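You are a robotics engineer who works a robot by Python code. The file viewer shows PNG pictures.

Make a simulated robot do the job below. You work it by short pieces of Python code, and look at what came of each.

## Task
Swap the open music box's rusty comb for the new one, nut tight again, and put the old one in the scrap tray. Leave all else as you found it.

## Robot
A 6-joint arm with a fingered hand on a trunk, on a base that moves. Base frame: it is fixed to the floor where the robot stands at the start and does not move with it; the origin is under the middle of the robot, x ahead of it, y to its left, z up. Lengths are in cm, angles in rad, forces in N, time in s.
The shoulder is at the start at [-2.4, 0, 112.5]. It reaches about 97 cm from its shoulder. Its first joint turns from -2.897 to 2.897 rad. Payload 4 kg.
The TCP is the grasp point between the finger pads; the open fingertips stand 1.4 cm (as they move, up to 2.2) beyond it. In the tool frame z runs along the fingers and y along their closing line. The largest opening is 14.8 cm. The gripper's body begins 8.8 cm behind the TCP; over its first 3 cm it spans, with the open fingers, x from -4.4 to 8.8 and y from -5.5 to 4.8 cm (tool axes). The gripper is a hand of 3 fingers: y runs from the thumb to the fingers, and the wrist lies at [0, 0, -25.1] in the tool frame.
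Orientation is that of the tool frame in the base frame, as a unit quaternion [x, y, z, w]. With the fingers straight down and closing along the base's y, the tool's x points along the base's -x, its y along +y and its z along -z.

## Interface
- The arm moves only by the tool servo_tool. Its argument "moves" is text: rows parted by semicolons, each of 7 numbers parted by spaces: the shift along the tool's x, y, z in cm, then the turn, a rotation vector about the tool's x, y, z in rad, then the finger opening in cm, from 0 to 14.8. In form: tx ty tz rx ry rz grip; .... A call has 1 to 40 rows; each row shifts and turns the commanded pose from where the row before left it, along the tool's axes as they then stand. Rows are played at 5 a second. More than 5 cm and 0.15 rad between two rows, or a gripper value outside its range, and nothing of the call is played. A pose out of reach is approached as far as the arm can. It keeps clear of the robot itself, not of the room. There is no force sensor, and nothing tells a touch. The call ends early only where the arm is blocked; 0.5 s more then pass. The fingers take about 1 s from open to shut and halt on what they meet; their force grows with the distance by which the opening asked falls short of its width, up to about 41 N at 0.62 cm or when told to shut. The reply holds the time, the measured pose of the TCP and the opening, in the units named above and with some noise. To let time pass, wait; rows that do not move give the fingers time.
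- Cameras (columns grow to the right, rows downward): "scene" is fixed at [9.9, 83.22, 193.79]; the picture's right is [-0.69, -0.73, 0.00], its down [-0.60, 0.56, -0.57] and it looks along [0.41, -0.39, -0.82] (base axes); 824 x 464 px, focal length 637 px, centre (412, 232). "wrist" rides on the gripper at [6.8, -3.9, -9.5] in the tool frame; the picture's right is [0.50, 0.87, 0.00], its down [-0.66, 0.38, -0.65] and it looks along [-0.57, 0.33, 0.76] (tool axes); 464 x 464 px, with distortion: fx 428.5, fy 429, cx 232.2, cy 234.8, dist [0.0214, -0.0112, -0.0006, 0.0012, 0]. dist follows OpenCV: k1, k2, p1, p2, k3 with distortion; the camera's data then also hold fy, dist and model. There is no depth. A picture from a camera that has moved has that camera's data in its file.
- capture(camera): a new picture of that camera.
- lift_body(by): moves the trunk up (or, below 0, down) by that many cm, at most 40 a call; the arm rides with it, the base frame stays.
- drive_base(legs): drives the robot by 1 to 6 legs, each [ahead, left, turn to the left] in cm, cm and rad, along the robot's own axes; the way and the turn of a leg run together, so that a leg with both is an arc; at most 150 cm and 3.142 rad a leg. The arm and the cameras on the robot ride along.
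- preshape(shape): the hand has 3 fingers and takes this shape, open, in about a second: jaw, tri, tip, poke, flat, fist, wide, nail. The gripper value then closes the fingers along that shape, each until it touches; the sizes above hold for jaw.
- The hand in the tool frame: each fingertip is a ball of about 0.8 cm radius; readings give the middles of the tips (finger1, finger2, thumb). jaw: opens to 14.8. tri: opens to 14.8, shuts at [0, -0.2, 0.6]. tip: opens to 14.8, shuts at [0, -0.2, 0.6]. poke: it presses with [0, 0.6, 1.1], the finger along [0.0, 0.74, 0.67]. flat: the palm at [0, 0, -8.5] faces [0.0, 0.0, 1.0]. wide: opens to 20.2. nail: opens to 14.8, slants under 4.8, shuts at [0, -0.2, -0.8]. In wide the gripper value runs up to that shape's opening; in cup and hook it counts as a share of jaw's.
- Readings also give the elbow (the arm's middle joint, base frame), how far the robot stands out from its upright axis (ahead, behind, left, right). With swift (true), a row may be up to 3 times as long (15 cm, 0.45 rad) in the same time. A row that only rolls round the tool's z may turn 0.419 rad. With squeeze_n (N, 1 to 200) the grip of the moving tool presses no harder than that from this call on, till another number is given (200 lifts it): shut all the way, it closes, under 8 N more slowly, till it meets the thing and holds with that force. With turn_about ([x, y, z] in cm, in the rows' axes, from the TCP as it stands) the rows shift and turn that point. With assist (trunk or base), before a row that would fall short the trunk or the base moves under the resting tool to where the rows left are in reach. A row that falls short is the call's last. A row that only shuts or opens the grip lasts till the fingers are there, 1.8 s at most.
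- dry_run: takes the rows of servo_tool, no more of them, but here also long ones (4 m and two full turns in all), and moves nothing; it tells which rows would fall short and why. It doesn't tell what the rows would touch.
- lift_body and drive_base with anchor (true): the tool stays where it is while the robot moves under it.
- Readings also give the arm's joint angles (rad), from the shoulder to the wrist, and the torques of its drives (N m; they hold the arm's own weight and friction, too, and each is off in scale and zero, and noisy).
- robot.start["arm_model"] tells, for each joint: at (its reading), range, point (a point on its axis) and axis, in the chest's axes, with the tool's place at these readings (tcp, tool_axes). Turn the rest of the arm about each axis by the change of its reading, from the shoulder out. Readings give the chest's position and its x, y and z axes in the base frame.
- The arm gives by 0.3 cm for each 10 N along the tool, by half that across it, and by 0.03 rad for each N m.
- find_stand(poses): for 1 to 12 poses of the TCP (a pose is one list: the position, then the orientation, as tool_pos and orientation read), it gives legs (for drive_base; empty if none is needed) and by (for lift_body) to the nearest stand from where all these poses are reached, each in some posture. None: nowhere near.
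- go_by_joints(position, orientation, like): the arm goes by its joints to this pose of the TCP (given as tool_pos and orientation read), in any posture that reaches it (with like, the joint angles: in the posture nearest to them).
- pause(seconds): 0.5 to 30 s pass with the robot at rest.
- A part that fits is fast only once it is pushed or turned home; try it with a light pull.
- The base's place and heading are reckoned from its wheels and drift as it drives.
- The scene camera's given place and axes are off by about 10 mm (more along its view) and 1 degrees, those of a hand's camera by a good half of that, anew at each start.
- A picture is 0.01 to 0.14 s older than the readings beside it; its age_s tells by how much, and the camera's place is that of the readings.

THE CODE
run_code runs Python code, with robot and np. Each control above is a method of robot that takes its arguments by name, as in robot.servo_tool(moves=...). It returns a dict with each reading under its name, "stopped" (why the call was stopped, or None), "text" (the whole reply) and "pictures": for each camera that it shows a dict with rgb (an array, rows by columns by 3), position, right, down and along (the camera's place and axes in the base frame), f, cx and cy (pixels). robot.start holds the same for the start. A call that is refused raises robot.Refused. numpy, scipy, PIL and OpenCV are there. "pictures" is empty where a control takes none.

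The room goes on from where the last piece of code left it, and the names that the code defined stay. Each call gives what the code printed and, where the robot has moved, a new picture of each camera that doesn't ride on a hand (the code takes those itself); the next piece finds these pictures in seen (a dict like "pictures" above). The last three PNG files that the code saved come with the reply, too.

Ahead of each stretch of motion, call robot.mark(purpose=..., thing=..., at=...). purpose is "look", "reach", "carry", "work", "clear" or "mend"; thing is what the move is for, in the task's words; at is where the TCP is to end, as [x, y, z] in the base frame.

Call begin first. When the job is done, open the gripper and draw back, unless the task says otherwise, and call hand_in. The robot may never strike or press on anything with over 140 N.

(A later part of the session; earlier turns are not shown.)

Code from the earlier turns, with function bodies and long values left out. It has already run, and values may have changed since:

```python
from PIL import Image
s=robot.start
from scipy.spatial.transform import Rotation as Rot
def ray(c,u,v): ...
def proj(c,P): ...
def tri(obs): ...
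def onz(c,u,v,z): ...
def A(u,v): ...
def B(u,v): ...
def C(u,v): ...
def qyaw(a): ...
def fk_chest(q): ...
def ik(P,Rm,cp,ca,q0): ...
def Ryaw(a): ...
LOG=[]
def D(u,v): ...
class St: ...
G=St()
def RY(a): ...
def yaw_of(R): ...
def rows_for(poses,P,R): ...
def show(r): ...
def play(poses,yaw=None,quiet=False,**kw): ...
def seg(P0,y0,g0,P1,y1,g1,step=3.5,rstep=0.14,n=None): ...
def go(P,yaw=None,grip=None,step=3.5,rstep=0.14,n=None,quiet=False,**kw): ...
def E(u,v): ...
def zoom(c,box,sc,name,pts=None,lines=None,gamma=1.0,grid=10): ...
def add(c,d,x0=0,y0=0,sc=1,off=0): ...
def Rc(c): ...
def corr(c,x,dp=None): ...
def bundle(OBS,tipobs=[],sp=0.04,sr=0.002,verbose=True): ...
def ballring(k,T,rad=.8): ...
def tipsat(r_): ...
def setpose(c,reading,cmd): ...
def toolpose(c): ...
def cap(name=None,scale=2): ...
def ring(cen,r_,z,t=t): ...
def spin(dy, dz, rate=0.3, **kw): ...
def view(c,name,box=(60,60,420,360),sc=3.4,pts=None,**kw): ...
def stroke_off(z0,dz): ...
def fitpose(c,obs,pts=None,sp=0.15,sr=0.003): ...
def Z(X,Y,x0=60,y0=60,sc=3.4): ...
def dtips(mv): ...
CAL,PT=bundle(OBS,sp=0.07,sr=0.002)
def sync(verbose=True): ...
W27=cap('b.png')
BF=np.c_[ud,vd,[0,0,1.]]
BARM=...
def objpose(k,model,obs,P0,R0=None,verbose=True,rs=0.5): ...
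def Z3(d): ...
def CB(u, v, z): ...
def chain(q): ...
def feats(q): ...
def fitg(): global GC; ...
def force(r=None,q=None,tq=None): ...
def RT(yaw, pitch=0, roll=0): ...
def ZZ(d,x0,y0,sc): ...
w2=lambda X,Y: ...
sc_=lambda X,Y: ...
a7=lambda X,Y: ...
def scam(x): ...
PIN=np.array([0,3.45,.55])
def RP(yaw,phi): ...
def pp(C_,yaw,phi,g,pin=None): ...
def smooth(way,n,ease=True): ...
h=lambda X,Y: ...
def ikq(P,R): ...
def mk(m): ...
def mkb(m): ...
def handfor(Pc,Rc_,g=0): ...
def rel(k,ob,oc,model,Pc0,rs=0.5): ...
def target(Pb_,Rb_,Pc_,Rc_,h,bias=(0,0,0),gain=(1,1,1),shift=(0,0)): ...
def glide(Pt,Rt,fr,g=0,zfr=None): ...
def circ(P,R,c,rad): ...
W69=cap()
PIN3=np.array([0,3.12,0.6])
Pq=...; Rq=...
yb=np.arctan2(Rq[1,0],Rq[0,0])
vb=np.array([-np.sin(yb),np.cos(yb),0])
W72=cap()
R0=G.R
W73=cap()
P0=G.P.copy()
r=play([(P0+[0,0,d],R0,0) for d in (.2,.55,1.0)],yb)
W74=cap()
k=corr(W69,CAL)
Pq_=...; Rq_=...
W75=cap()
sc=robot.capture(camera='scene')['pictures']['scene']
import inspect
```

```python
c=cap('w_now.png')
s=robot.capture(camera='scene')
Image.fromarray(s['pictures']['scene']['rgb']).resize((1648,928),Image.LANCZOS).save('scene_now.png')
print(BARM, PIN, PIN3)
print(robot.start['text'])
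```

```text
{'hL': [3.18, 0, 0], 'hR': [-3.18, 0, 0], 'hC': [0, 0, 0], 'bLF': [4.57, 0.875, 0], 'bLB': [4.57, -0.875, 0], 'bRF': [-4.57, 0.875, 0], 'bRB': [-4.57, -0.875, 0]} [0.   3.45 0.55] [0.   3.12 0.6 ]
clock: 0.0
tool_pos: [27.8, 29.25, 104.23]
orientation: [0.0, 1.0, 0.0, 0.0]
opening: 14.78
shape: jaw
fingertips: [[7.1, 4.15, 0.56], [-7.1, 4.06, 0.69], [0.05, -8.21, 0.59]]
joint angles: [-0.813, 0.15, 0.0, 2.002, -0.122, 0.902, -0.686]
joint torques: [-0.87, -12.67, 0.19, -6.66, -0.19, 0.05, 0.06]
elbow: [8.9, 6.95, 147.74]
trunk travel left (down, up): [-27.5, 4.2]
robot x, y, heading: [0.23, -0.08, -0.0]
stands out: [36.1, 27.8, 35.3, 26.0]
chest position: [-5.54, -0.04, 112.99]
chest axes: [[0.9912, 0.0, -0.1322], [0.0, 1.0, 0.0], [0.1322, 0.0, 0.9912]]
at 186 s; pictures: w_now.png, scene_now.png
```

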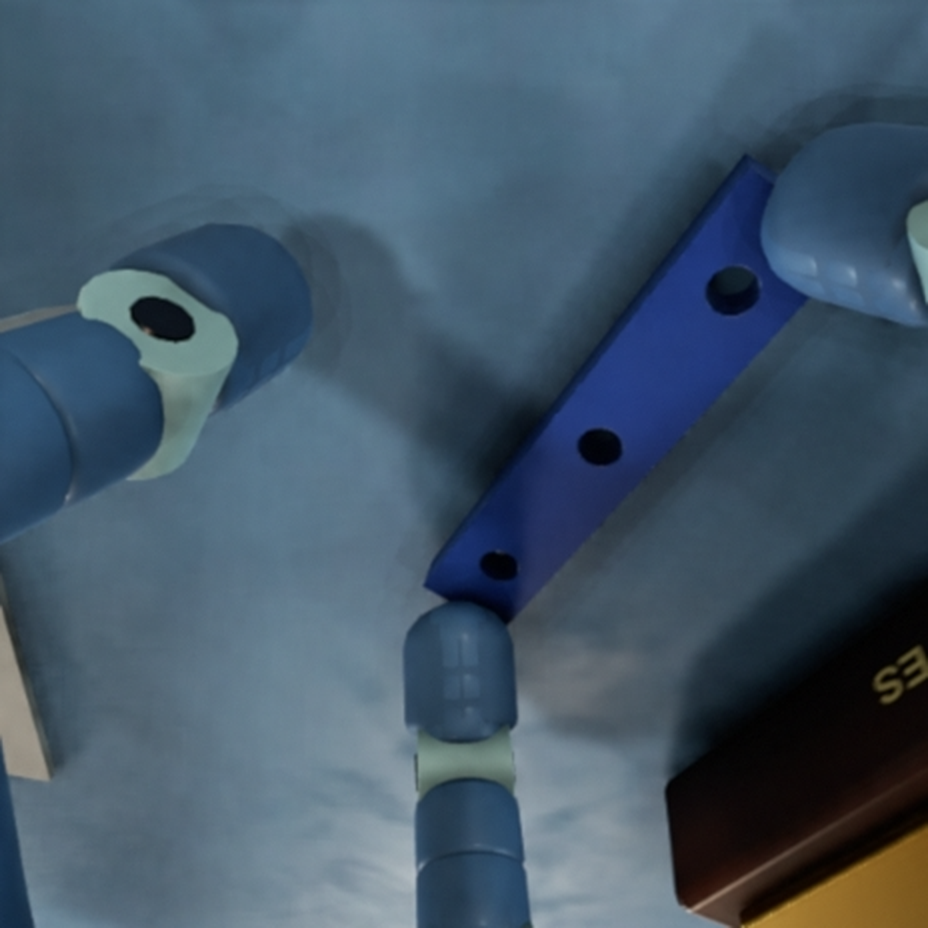

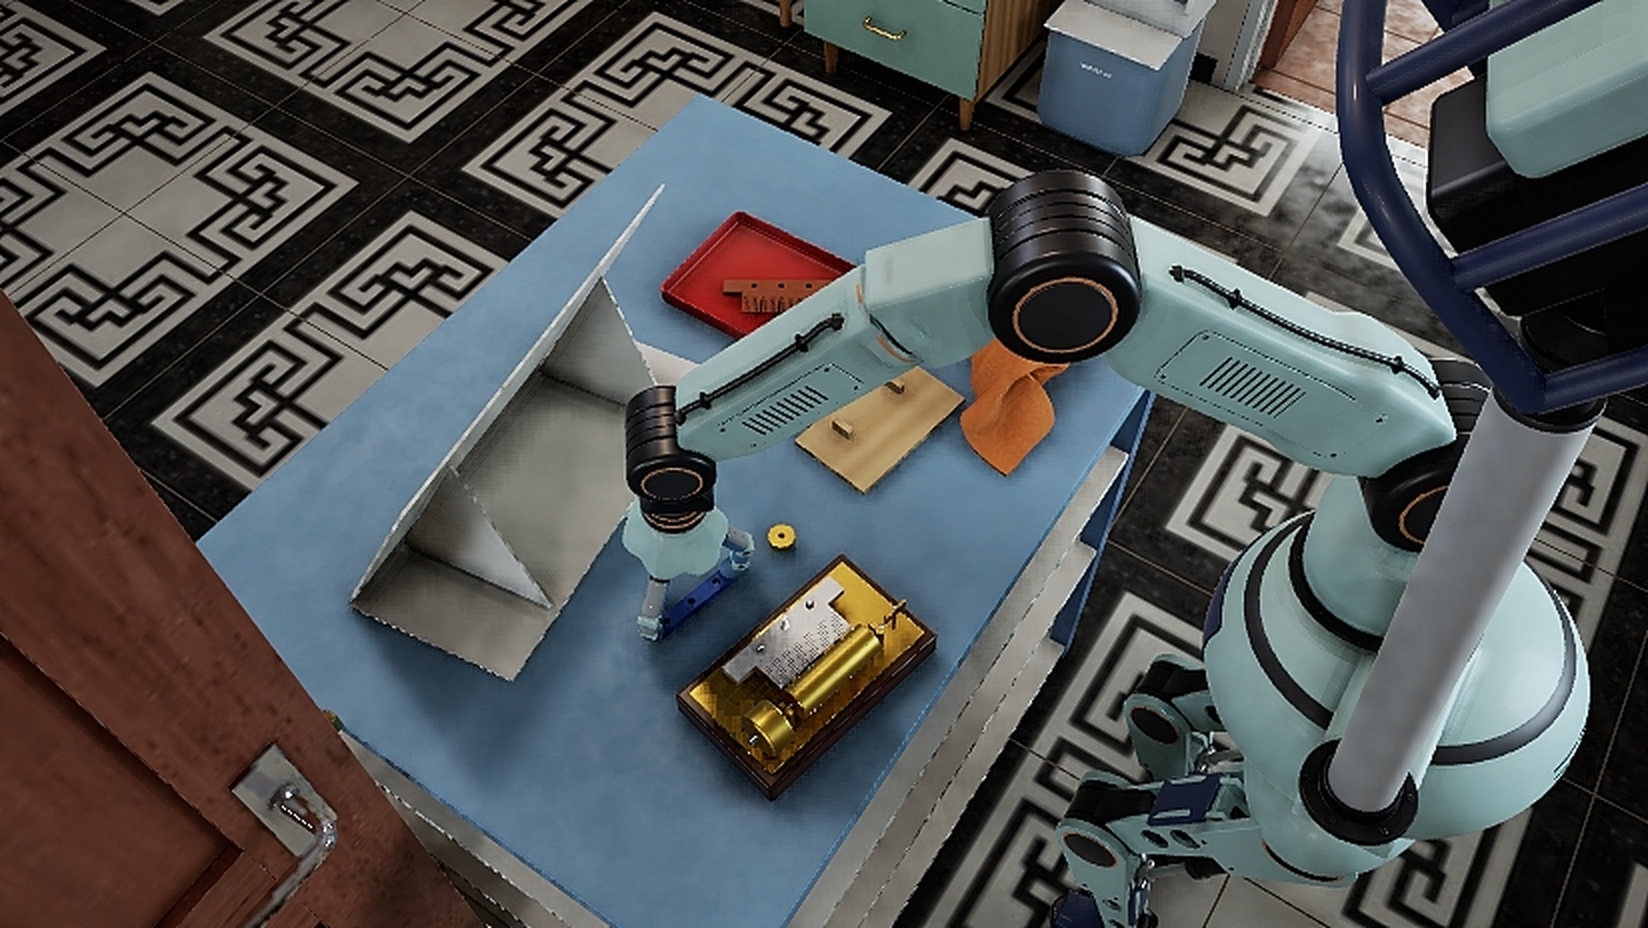

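```python
import linecache
ks=sorted([k for k in linecache.cache if k.startswith('code')],key=lambda s:int(s[4:]))
print(ks)
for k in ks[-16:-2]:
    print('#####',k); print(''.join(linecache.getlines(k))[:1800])
for i,c in enumerate(LOG):
    if i>len(LOG)-22:
        P,Rt=toolpose(c); print(i,P.round(2),c.get('tips'))
```

```text
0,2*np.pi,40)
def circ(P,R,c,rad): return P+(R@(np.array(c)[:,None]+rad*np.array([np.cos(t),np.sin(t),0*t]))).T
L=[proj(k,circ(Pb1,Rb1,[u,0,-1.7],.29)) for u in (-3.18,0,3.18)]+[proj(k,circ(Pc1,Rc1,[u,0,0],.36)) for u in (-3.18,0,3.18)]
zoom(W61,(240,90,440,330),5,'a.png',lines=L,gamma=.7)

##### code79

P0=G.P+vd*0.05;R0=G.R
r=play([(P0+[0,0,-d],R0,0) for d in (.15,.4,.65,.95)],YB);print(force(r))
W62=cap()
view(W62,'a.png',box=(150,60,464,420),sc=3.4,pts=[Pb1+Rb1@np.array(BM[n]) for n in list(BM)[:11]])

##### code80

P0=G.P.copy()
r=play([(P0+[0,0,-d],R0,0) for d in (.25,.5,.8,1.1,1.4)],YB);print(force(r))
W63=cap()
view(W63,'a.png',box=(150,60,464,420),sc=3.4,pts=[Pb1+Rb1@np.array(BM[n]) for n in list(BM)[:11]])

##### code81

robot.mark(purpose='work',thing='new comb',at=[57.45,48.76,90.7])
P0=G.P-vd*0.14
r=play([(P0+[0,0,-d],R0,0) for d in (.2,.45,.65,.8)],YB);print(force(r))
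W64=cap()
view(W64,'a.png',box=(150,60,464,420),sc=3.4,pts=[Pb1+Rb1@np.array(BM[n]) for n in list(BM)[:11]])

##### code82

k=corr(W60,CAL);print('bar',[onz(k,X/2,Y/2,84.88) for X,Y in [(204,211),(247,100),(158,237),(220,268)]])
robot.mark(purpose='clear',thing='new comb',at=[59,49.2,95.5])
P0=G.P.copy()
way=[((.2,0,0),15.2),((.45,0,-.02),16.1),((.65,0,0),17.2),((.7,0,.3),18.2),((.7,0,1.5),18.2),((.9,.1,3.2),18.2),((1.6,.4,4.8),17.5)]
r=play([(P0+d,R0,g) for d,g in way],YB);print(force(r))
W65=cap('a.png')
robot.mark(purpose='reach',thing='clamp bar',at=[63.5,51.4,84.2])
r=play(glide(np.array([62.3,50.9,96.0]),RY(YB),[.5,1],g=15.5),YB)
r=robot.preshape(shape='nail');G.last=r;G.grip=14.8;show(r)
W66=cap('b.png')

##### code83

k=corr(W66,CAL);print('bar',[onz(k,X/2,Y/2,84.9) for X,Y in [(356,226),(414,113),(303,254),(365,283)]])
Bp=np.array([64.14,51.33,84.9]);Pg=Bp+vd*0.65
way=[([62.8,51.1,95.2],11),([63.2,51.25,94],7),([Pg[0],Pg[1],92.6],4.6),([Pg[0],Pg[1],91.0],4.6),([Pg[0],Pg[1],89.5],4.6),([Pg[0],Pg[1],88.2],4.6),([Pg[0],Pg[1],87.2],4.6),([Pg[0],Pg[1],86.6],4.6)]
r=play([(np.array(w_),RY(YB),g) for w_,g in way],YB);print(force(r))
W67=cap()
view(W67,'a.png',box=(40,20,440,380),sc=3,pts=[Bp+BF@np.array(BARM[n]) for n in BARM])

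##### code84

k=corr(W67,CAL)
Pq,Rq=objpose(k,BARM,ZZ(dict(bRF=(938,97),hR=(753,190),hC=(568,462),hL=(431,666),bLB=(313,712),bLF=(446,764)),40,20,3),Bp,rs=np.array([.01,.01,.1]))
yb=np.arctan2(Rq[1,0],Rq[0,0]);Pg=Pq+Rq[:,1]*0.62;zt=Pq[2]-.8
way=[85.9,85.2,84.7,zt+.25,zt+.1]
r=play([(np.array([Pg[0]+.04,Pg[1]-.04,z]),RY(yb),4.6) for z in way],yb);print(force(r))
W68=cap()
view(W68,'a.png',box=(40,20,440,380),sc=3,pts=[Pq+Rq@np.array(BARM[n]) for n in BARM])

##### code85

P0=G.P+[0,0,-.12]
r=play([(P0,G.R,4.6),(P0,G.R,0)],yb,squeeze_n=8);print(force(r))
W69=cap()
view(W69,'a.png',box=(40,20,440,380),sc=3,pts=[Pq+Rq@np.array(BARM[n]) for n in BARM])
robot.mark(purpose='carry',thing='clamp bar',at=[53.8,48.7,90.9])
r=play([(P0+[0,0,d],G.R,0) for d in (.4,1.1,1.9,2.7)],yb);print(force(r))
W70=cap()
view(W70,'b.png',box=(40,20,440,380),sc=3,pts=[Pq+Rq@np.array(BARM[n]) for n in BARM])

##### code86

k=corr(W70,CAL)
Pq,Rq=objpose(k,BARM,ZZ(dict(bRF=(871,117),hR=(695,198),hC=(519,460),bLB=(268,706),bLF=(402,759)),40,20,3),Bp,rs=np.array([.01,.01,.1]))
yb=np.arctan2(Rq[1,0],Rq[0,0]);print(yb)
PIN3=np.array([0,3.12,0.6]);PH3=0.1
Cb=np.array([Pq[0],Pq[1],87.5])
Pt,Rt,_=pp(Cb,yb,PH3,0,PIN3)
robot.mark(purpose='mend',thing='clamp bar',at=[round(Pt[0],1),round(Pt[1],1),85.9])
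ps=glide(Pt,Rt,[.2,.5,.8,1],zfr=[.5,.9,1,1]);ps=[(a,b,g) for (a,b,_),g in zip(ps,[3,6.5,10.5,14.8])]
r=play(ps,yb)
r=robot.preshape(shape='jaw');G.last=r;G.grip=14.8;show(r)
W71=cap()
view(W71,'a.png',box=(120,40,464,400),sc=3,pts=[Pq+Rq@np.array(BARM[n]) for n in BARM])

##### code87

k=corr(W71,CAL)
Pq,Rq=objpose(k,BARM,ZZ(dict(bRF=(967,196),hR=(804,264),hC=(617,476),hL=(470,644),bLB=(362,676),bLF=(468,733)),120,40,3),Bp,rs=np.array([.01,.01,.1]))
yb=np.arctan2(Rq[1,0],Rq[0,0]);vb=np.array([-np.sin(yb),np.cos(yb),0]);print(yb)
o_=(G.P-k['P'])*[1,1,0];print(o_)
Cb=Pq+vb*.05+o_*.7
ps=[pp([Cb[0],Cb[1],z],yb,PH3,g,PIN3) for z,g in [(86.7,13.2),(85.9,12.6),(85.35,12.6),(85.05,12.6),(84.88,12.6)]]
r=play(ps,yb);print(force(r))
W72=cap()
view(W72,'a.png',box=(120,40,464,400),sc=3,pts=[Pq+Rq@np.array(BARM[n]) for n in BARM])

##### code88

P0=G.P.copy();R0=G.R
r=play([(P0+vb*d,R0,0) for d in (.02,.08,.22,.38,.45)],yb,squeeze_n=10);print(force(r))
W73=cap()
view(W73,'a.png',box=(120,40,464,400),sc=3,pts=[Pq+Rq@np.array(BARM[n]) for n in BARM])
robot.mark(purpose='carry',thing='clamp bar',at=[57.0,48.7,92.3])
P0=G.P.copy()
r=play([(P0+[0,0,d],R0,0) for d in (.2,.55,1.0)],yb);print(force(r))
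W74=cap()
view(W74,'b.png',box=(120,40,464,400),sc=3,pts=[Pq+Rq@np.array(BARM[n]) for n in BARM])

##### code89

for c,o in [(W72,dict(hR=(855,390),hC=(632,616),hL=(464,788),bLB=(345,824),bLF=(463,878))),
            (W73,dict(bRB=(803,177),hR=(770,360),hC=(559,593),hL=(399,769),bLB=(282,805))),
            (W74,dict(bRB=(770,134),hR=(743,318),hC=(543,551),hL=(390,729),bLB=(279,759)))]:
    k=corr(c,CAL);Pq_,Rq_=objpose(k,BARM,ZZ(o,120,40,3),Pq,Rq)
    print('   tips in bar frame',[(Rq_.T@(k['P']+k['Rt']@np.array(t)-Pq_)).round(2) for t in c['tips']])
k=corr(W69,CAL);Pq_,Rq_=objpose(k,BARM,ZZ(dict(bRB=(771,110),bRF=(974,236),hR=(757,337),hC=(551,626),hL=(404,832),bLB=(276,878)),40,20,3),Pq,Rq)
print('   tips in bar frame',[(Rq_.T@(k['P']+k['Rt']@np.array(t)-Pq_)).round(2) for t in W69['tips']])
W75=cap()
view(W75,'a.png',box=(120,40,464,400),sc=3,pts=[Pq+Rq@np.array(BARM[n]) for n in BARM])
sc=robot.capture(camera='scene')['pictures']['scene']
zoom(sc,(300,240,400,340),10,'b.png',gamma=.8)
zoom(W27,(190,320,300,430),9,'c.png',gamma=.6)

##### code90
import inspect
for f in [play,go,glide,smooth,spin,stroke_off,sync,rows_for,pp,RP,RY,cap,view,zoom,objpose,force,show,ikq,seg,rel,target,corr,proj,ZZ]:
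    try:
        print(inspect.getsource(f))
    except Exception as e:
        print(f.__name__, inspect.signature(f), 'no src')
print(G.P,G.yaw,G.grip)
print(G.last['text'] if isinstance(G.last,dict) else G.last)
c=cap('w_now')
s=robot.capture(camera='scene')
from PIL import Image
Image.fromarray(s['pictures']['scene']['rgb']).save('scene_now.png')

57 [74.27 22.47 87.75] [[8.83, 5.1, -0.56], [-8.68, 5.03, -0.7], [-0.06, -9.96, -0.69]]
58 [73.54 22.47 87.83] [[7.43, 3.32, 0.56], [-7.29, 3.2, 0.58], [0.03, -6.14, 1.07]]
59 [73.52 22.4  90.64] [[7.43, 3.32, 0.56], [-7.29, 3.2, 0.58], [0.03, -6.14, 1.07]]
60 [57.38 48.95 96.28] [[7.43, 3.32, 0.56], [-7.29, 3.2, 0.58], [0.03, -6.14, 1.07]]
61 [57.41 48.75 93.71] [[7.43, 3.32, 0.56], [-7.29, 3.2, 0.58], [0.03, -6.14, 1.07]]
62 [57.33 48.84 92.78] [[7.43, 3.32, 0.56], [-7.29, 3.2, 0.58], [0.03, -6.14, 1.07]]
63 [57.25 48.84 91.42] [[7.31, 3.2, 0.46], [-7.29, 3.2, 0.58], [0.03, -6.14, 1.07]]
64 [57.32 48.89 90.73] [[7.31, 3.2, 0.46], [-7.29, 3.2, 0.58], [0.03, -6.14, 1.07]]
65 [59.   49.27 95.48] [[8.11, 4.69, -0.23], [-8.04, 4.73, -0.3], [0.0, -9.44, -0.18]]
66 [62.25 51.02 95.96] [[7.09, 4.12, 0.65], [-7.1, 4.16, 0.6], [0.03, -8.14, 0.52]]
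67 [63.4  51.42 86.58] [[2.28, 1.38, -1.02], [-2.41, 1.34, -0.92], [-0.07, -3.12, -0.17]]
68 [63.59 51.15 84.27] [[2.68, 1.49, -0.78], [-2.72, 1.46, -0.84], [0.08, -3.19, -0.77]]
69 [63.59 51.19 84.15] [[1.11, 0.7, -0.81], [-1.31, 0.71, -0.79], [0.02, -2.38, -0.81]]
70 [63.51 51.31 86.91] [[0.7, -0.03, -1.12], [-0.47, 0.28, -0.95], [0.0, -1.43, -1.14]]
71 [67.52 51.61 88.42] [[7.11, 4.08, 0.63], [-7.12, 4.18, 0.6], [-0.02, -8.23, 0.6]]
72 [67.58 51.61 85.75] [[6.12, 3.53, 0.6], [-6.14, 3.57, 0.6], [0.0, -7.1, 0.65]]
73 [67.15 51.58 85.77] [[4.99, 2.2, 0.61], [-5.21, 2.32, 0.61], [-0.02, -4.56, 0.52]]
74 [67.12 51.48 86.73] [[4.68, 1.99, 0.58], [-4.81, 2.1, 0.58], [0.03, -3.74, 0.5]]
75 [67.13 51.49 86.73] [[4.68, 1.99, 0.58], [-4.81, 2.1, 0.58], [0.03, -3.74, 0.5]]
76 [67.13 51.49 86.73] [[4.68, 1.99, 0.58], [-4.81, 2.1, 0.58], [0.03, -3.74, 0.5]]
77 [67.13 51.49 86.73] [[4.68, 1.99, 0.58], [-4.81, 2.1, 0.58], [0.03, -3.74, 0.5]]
at 186 s; pictures: none, as the robot has not moved
```

```python
ims=[zoom(LOG[i],(40,20,440,420),2,None,gamma=.7) for i in (68,69,70)]
Image.fromarray(np.hstack(ims[:2])).save('a.png')
for i,c in enumerate(LOG):
    P,Rt=toolpose(c)
    if 25<i<45: print(i,P.round(2),c.get('tips'))
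for i,o in [(69,dict(bRB=(771,110),bRF=(974,236),hR=(757,337),hC=(551,626),hL=(404,832),bLB=(276,878)))]:
    k=corr(LOG[i],CAL);Pq_,Rq_=objpose(k,BARM,ZZ(o,40,20,3),Pq,Rq)
    print('   tips in bar frame',[(Rq_.T@(k['P']+k['Rt']@np.array(t)-Pq_)).round(2) for t in LOG[i]['tips']])
print(Pq)
```

```text
26 [56.53 47.11 97.09] [[7.09, 4.06, 0.62], [-7.26, 4.15, 0.59], [0.02, -8.23, 0.65]]
27 [54.08 48.94 93.52] [[2.49, 1.42, -0.84], [-2.34, 1.4, -0.76], [-0.01, -3.82, 0.06]]
28 [54.08 48.94 93.53] [[2.24, 1.26, -0.8], [-2.22, 1.31, -0.79], [-0.01, -2.6, -0.84]]
29 [54.06 48.88 90.89] [[2.68, 1.55, -0.8], [-2.73, 1.56, -0.82], [0.08, -3.07, -0.87]]
30 [53.92 48.93 90.81] [[1.23, 0.84, -0.75], [-1.08, 0.79, -0.75], [0.01, -2.31, -0.76]]
31 [53.89 48.84 91.29] [[0.77, 0.82, -0.84], [-0.6, 0.65, -0.85], [-0.04, -2.26, -0.72]]
32 [53.71 48.87 91.83] [[0.67, 0.63, -1.09], [-0.53, 0.55, -1.01], [-0.04, -2.26, -0.72]]
33 [53.82 48.87 92.35] [[0.67, 0.63, -1.09], [-0.53, 0.55, -1.01], [-0.04, -2.26, -0.72]]
34 [63.34 51.6  84.58] [[0.67, 0.63, -1.09], [-0.53, 0.55, -1.01], [-0.04, -2.26, -0.72]]
35 [63.29 51.4  88.58] [[2.48, 1.45, -0.71], [-2.48, 1.41, -0.83], [0.03, -2.89, -0.84]]
36 [55.96 43.47 96.41] [[7.07, 4.17, 0.62], [-7.12, 4.08, 0.64], [-0.05, -8.24, 0.61]]
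37 [54.96 42.45 92.71] [[2.76, 1.55, 0.65], [-2.65, 1.59, 0.6], [-0.02, -4.09, 0.61]]
38 [55.15 42.55 90.85] [[2.29, 1.26, 0.57], [-2.17, 1.33, 0.58], [0.04, -2.65, 0.59]]
39 [55.08 42.64 90.86] [[1.63, 0.89, 0.28], [-1.28, 0.3, 0.25], [0.02, -1.0, 0.38]]
40 [55.17 42.45 91.47] [[1.78, 0.71, 0.27], [-1.34, 0.47, 0.22], [0.02, -0.82, 0.25]]
41 [55.24 42.23 91.55] [[1.75, 0.59, 0.27], [-1.32, 0.48, 0.22], [0.06, -0.7, 0.15]]
42 [55.16 42.41 90.74] [[2.44, 1.34, 0.55], [-2.26, 1.3, 0.48], [0.05, -2.65, 0.49]]
43 [58.58 49.01 96.04] [[9.38, 5.39, -1.04], [-9.51, 5.46, -1.21], [-0.03, -10.88, -1.38]]
44 [58.57 48.91 92.34] [[7.6, 4.36, 0.19], [-7.64, 4.39, 0.19], [0.06, -8.93, 0.06]]
pos [64.32 51.28 84.86] rot deg (roll,pitch,yaw) [-0.1 -0.1  1.7] res 0.6 sd [0.012 0.013 0.026 0.017 0.006 0.002]
   tips in bar frame [array([-1.18,  1.44,  0.09]), array([1.24, 1.43, 0.06]), array([-0.11, -1.65,  0.12])]
[64.5735236  51.53600723 84.95309302]
at 186 s; pictures: a.png
```

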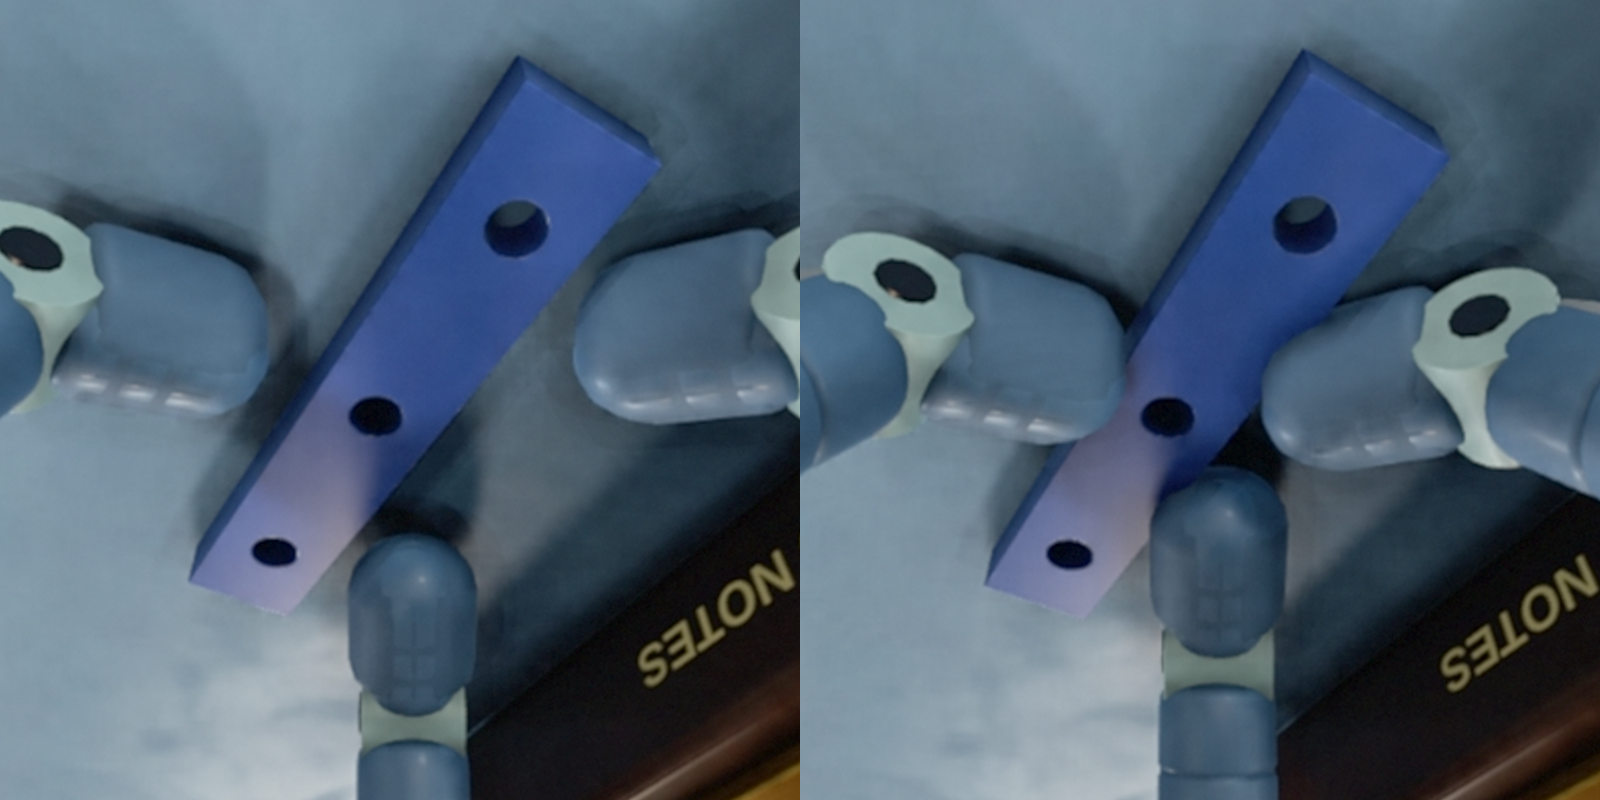

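```python
def balls(c,rad=.8):
    k=corr(c,CAL);L=[];pts=[]
    for t_ in c['tips']:
        p=k['P']+k['Rt']@np.array(t_);d=p-k['position'];d/=np.linalg.norm(d)
        a=np.cross(d,[0,0,1]);a/=np.linalg.norm(a);b=np.cross(d,a);th=np.linspace(0,2*np.pi,40)
        L.append(proj(k,p+rad*(np.outer(np.cos(th),a)+np.outer(np.sin(th),b))));pts.append(proj(k,p)[0])
    return L,pts
ims=[]
for i in (68,69,37,72,73,77):
    L,pts=balls(LOG[i]);ims.append(zoom(LOG[i],(20,20,464,420),2,None,lines=L,pts=pts,gamma=.7))
Image.fromarray(np.hstack(ims[:2])).save('a.png')
Image.fromarray(np.hstack(ims[2:4])).save('b.png')
Image.fromarray(np.hstack(ims[4:])).save('c.png')
print(force(G.last))
```

```text
(array([-0.3,  0.2, -2.1]), array([-0.24, -1.23, -0.68, -0.2 , -0.03,  0.06]))
at 186 s; pictures: a.png, b.png, c.png
```

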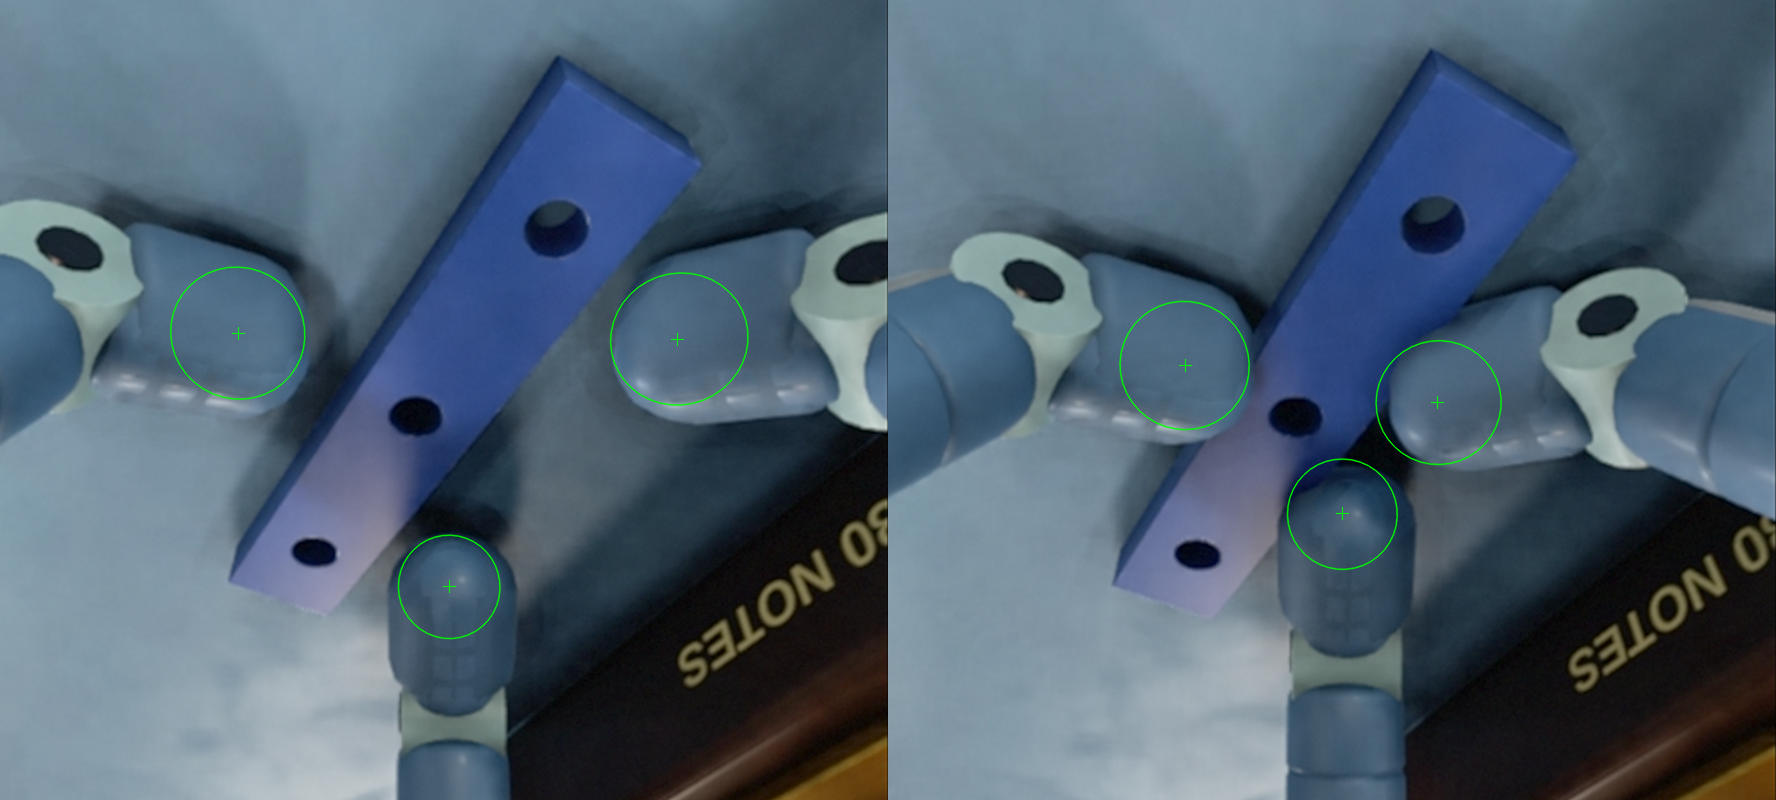

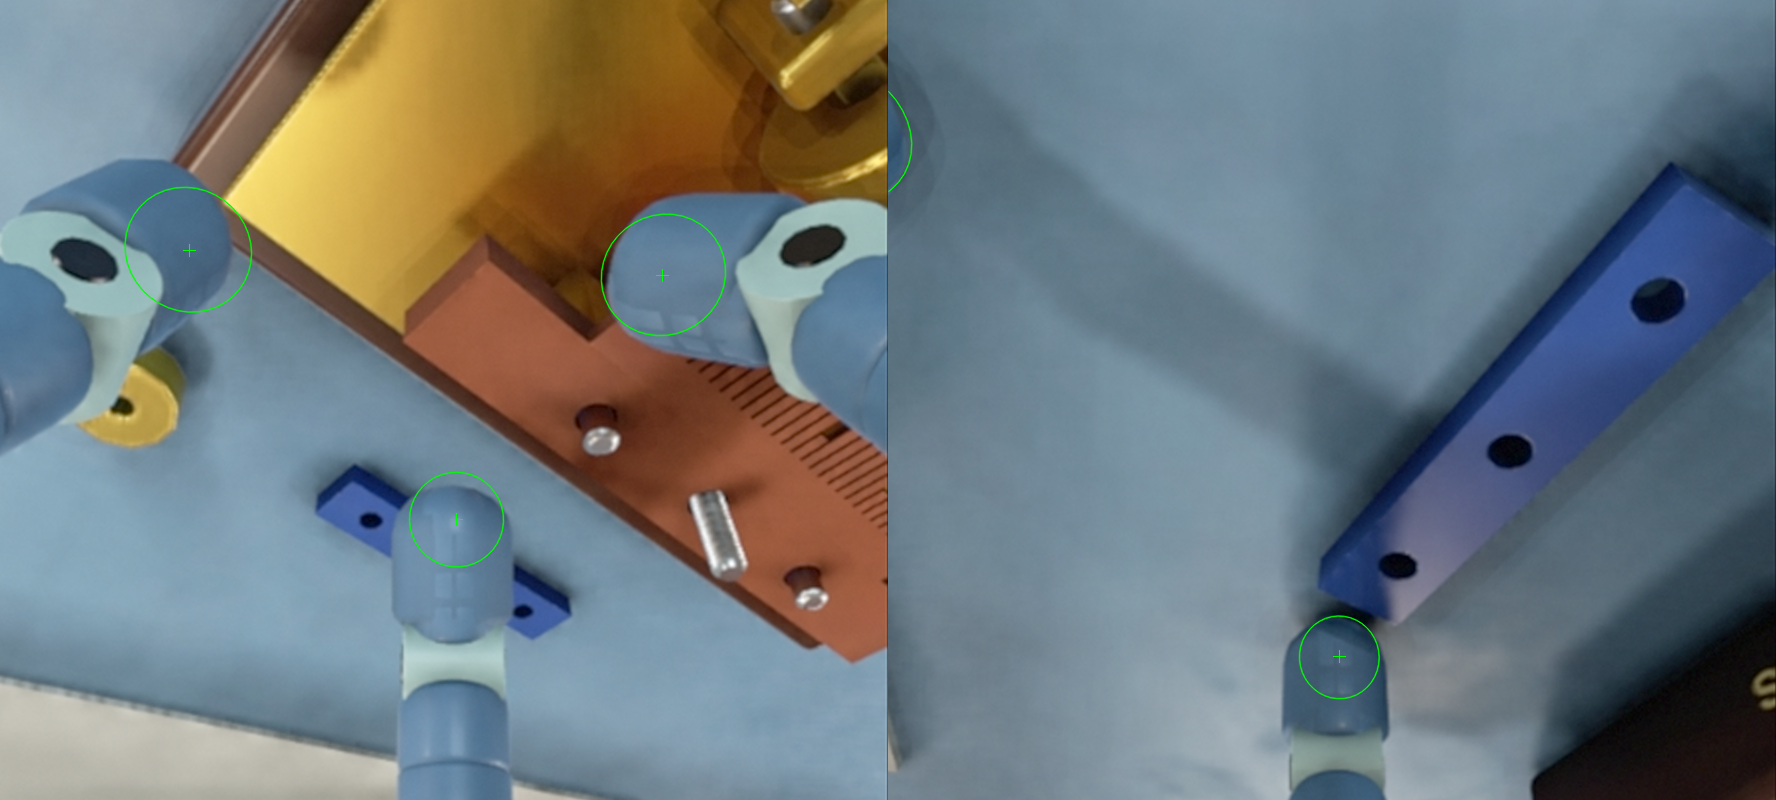

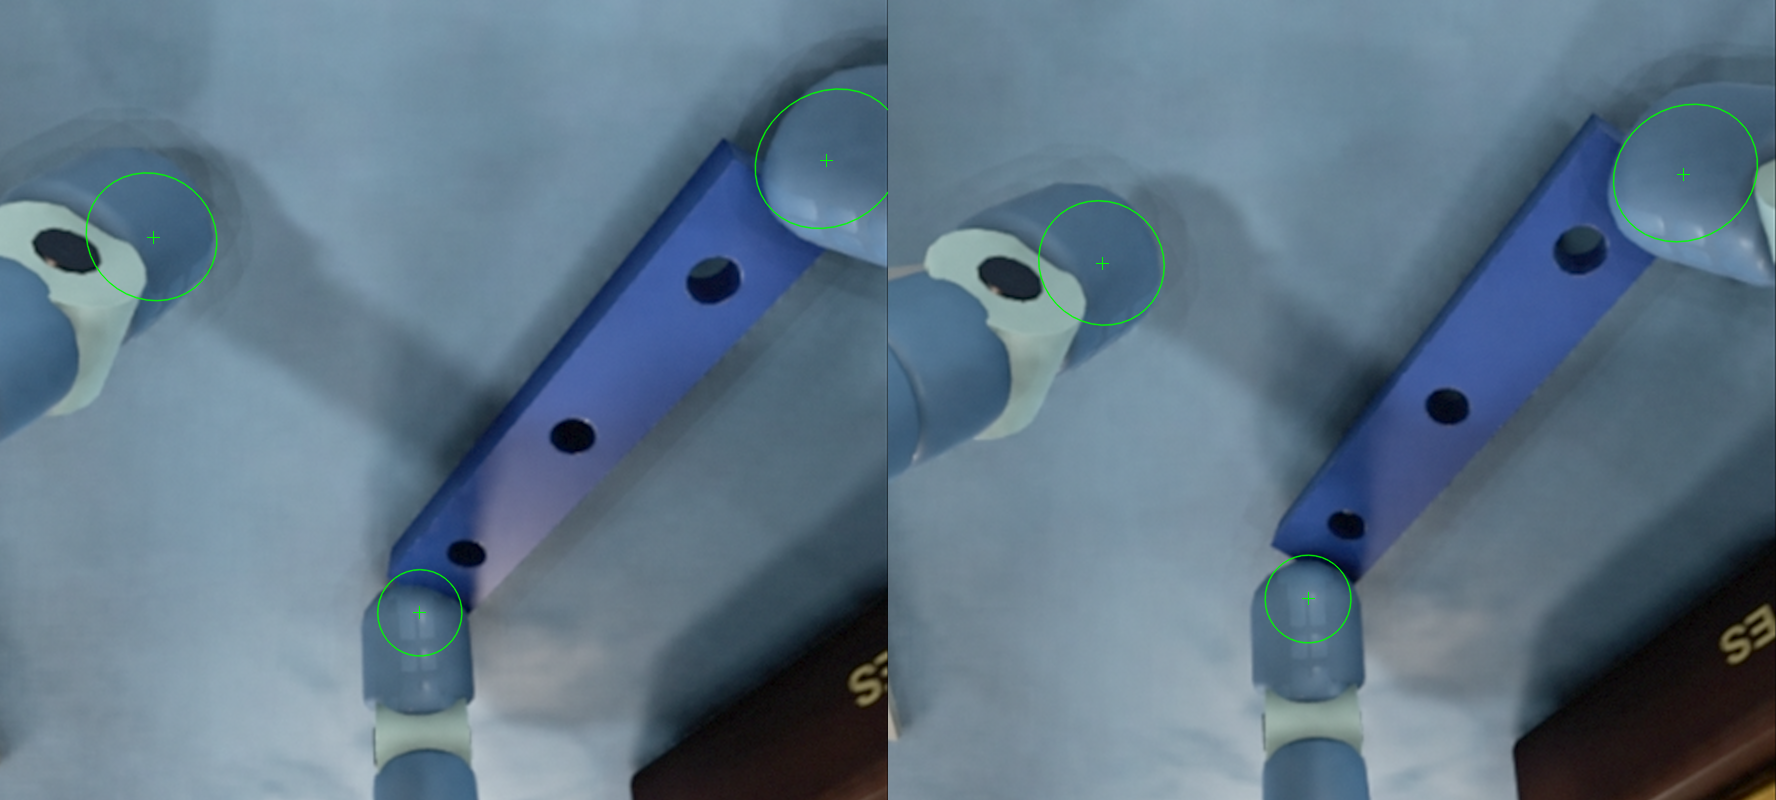

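```python
c=LOG[-1]
zoom(c,(190,60,440,340),4,'a.png',gamma=.6)
zoom(LOG[73],(190,60,440,340),4,'b.png',gamma=.6)
acc=np.mean([robot.capture(camera='scene')['pictures']['scene']['rgb'].astype(float) for _ in range(4)],0)
zoom(dict(rgb=acc),(305,255,395,335),12,'c.png',gamma=.7)
for i in (72,73,74,75,76,77):
    k=corr(LOG[i],CAL);print(i,k['P'].round(2),LOG[i]['position'].round(2),Rot.from_matrix(k['Rt']).as_quat().round(4))
```

```text
72 [67.58 51.61 85.75] [70.41 44.81 95.56] [-0.7047  0.7077 -0.0345  0.0358]
73 [67.15 51.58 85.77] [70.04 44.86 95.59] [-0.7047  0.7077 -0.0348  0.0359]
74 [67.12 51.48 86.73] [69.98 44.75 96.53] [-0.7049  0.7074 -0.0365  0.0363]
75 [67.13 51.49 86.73] [69.99 44.76 96.53] [-0.7049  0.7074 -0.0365  0.0364]
76 [67.13 51.49 86.73] [69.99 44.76 96.52] [-0.7049  0.7074 -0.0365  0.0364]
77 [67.13 51.49 86.73] [69.99 44.76 96.52] [-0.7049  0.7074 -0.0365  0.0364]
at 188 s; pictures: a.png, b.png, c.png
```

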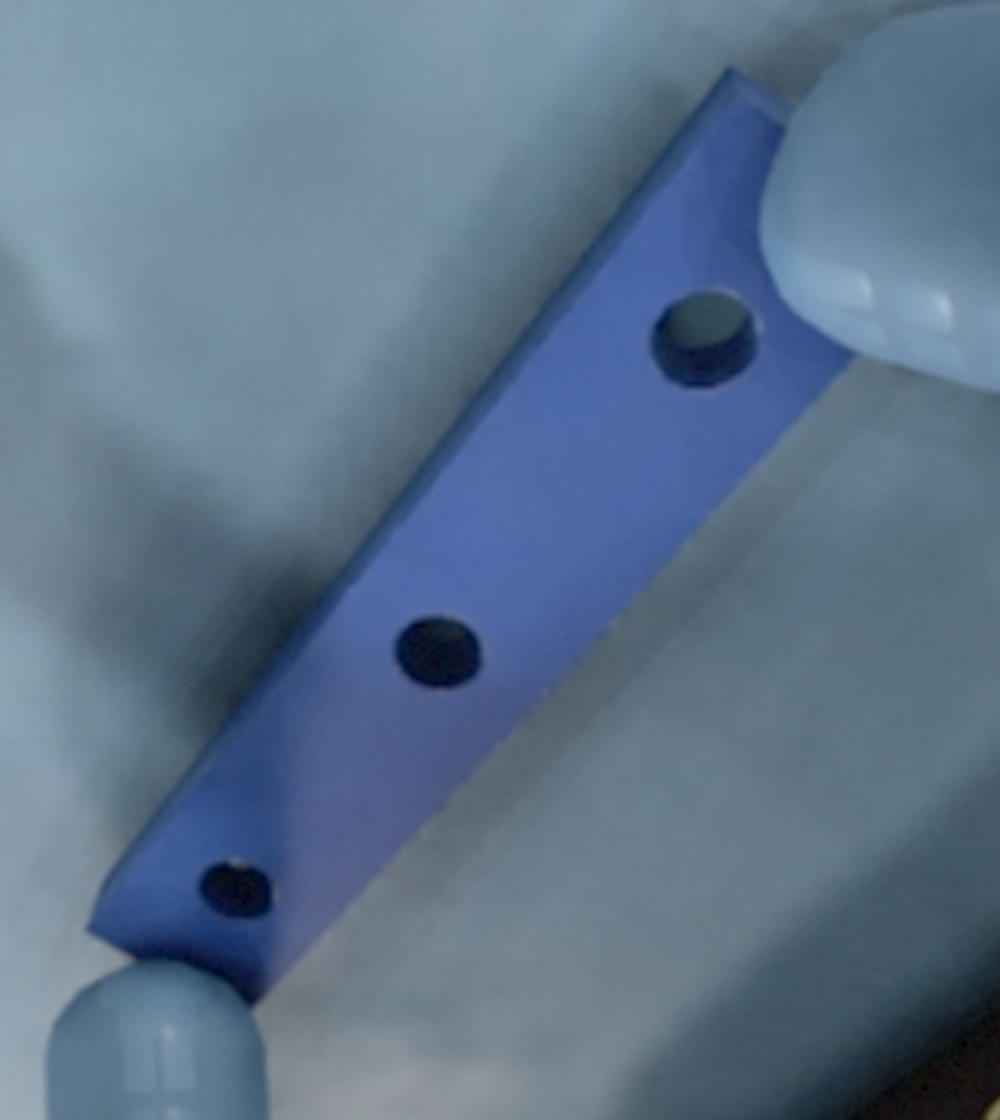

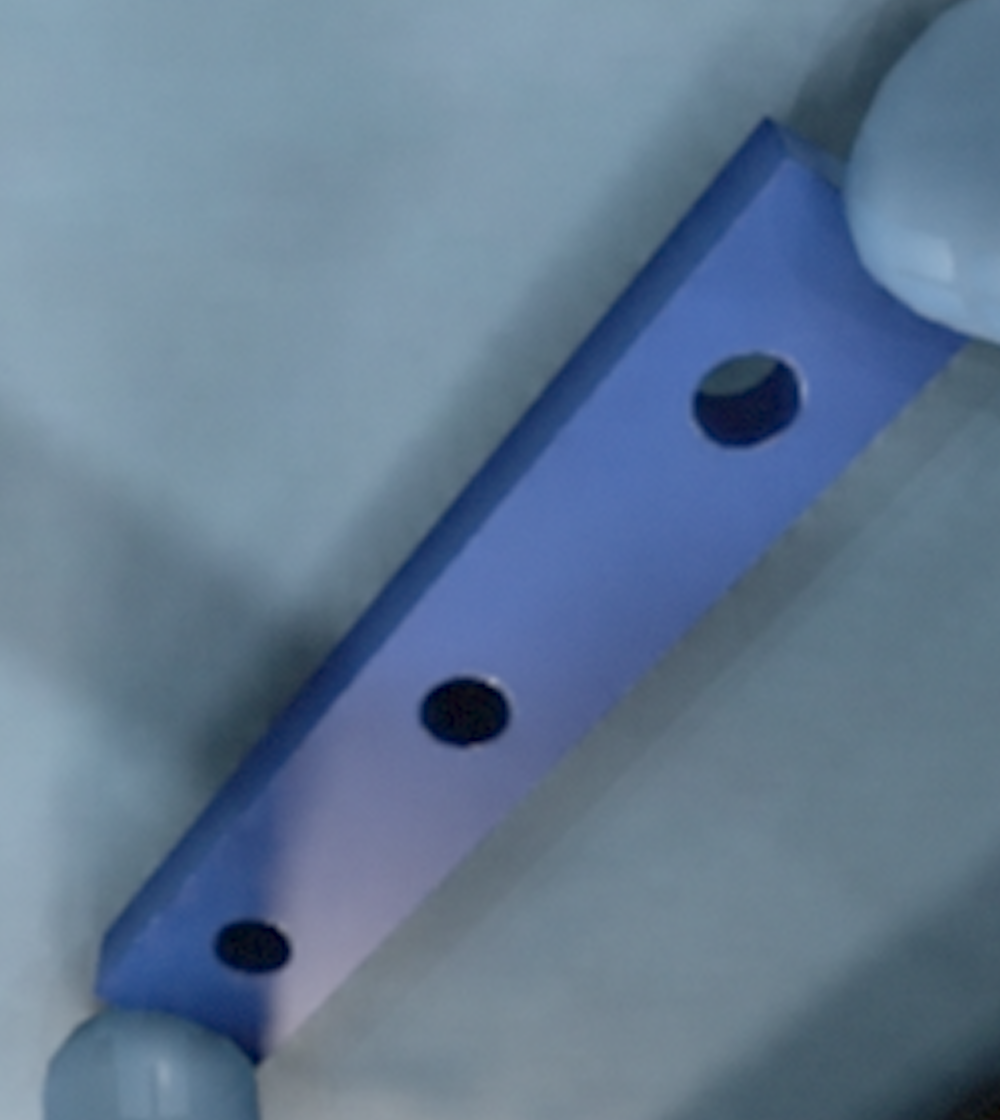

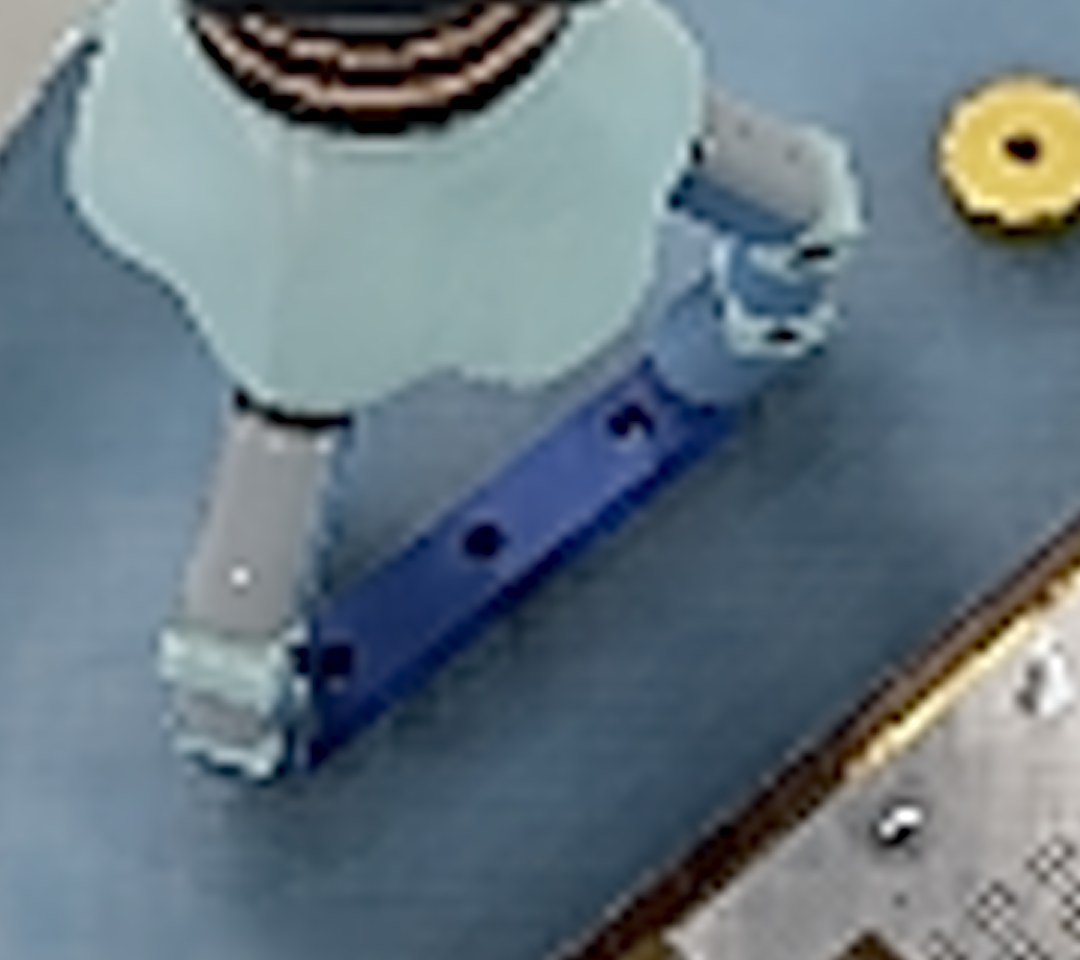

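```python
robot.mark(purpose='carry',thing='clamp bar',at=[57.0,48.7,92.3])
P0=G.P.copy();R0=G.R
r=play([(P0+[0,0,d],R0,0) for d in (.15,.4,.7,1.0)],yb);print(force(r))
W76=cap()
zoom(W76,(190,60,440,340),4,'a.png',gamma=.6)
```

```text
t 189.2 pos [67.0, 51.33, 87.67] cmd [67.21 51.5  87.79] q [-0.705, 0.708, -0.036, 0.036] yaw 1.567/1.568 open 7.44 stopped None
  tips [[4.54, 1.88, 0.65], [-4.81, 2.1, 0.58], [-0.07, -3.74, 0.51]] j [-0.567, 0.813, 0.0, 1.347, -0.201, 0.806, -2.217] tq [-1.43, -22.74, 0.13, -6.95, -0.25, 0.01, -0.01]
(array([ 0.3, -0. , -1.7]), array([-0.4 , -1.16, -0.32, -0.04, -0.02, -0.06]))
at 189 s; pictures: scene, a.png
```

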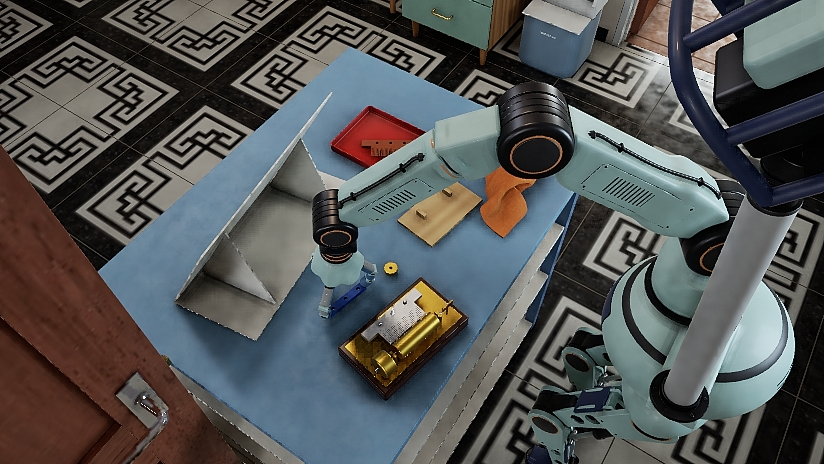

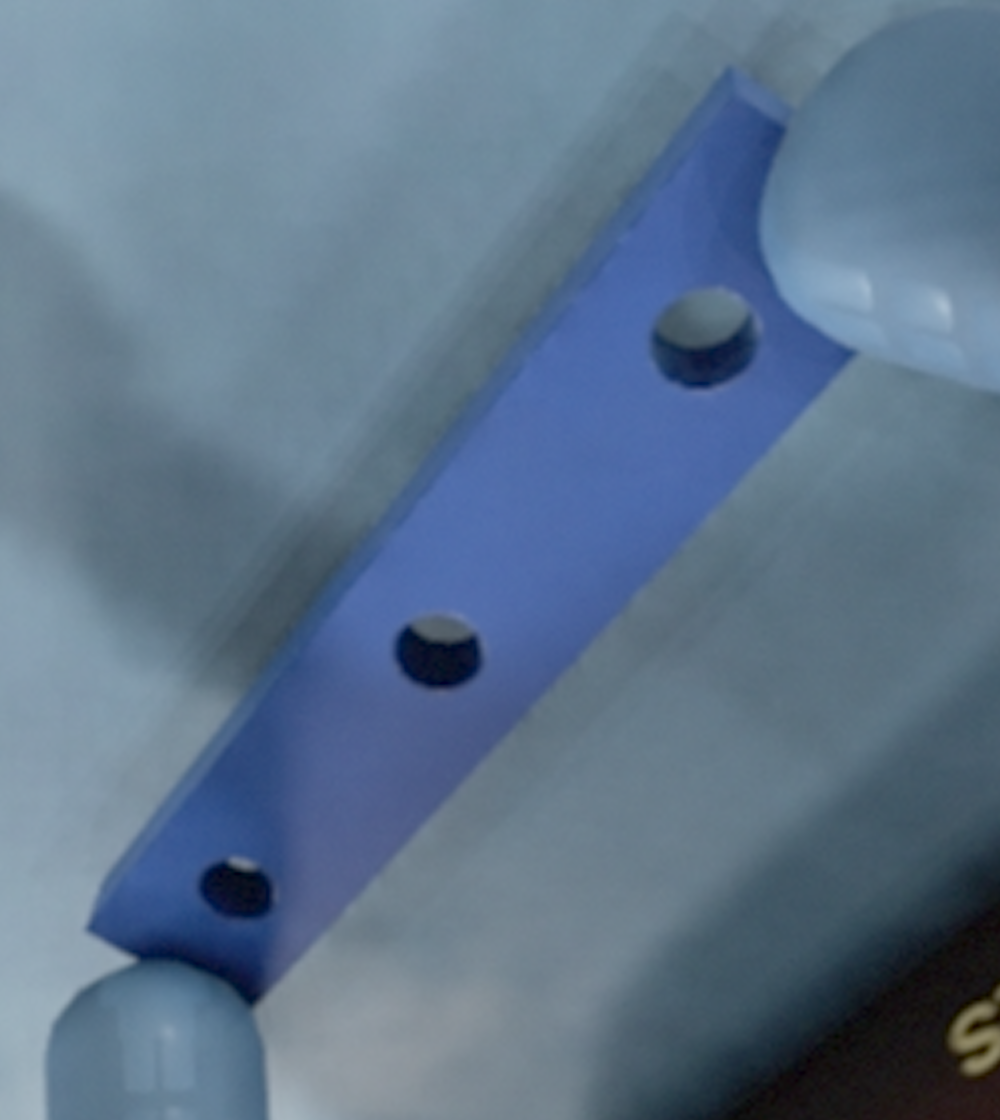

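```python
acc=np.mean([cap()['rgb'].astype(float) for _ in range(4)],0)
Wm=dict(LOG[-1]);Wm['rgb']=acc
k=corr(Wm,CAL)
BARM2=dict(BARM)
for n in list(BARM):
    BARM2[n+'b']=[BARM[n][0],BARM[n][1],-0.8]
o=dict(bRB=(737,96),bRBb=(730,66),hR=(705,338),hC=(439,652),hL=(236,889),bLB=(88,931),bLBb=(106,884))
Ph,Rh=objpose(k,BARM2,ZZ(o,190,60,4),[65.1,51.5,86.3],BF)
th=np.linspace(0,2*np.pi,40)
def circ(P,R,c,rad): return P+(R@(np.array(c)[:,None]+rad*np.array([np.cos(th),np.sin(th),0*th]))).T
def barlines(k,P,R):
    L=[proj(k,circ(P,R,[u,0,z],.36)) for u in (-3.18,0,3.18) for z in (0,-.8)]
    for z in (0,-.8): L.append(proj(k,[P+R@np.array([a*4.57,b*.875,z]) for a,b in [(1,1),(1,-1),(-1,-1),(-1,1),(1,1)]]))
    return L
zoom(Wm,(190,60,440,340),4,'a.png',gamma=.6,lines=barlines(k,Ph,Rh))
zoom(Wm,(300,65,420,175),9,'b.png',gamma=.6)
zoom(Wm,(200,200,330,320),9,'c.png',gamma=.6)
print('tips in bar',[(Rh.T@(k['P']+k['Rt']@np.array(t_)-Ph)).round(2) for t_ in Wm['tips']])
```

```text
pos [65.14 51.64 86.23] rot deg (roll,pitch,yaw) [ 8.6 -1.1 -0.8] res 0.8 sd [0.015 0.013 0.036 0.013 0.006 0.002]
tips in bar [array([-4.67,  0.05,  0.72]), array([4.68, 0.16, 0.58]), array([-0.1 , -5.42,  2.18])]
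at 191 s; pictures: a.png, b.png, c.png
```

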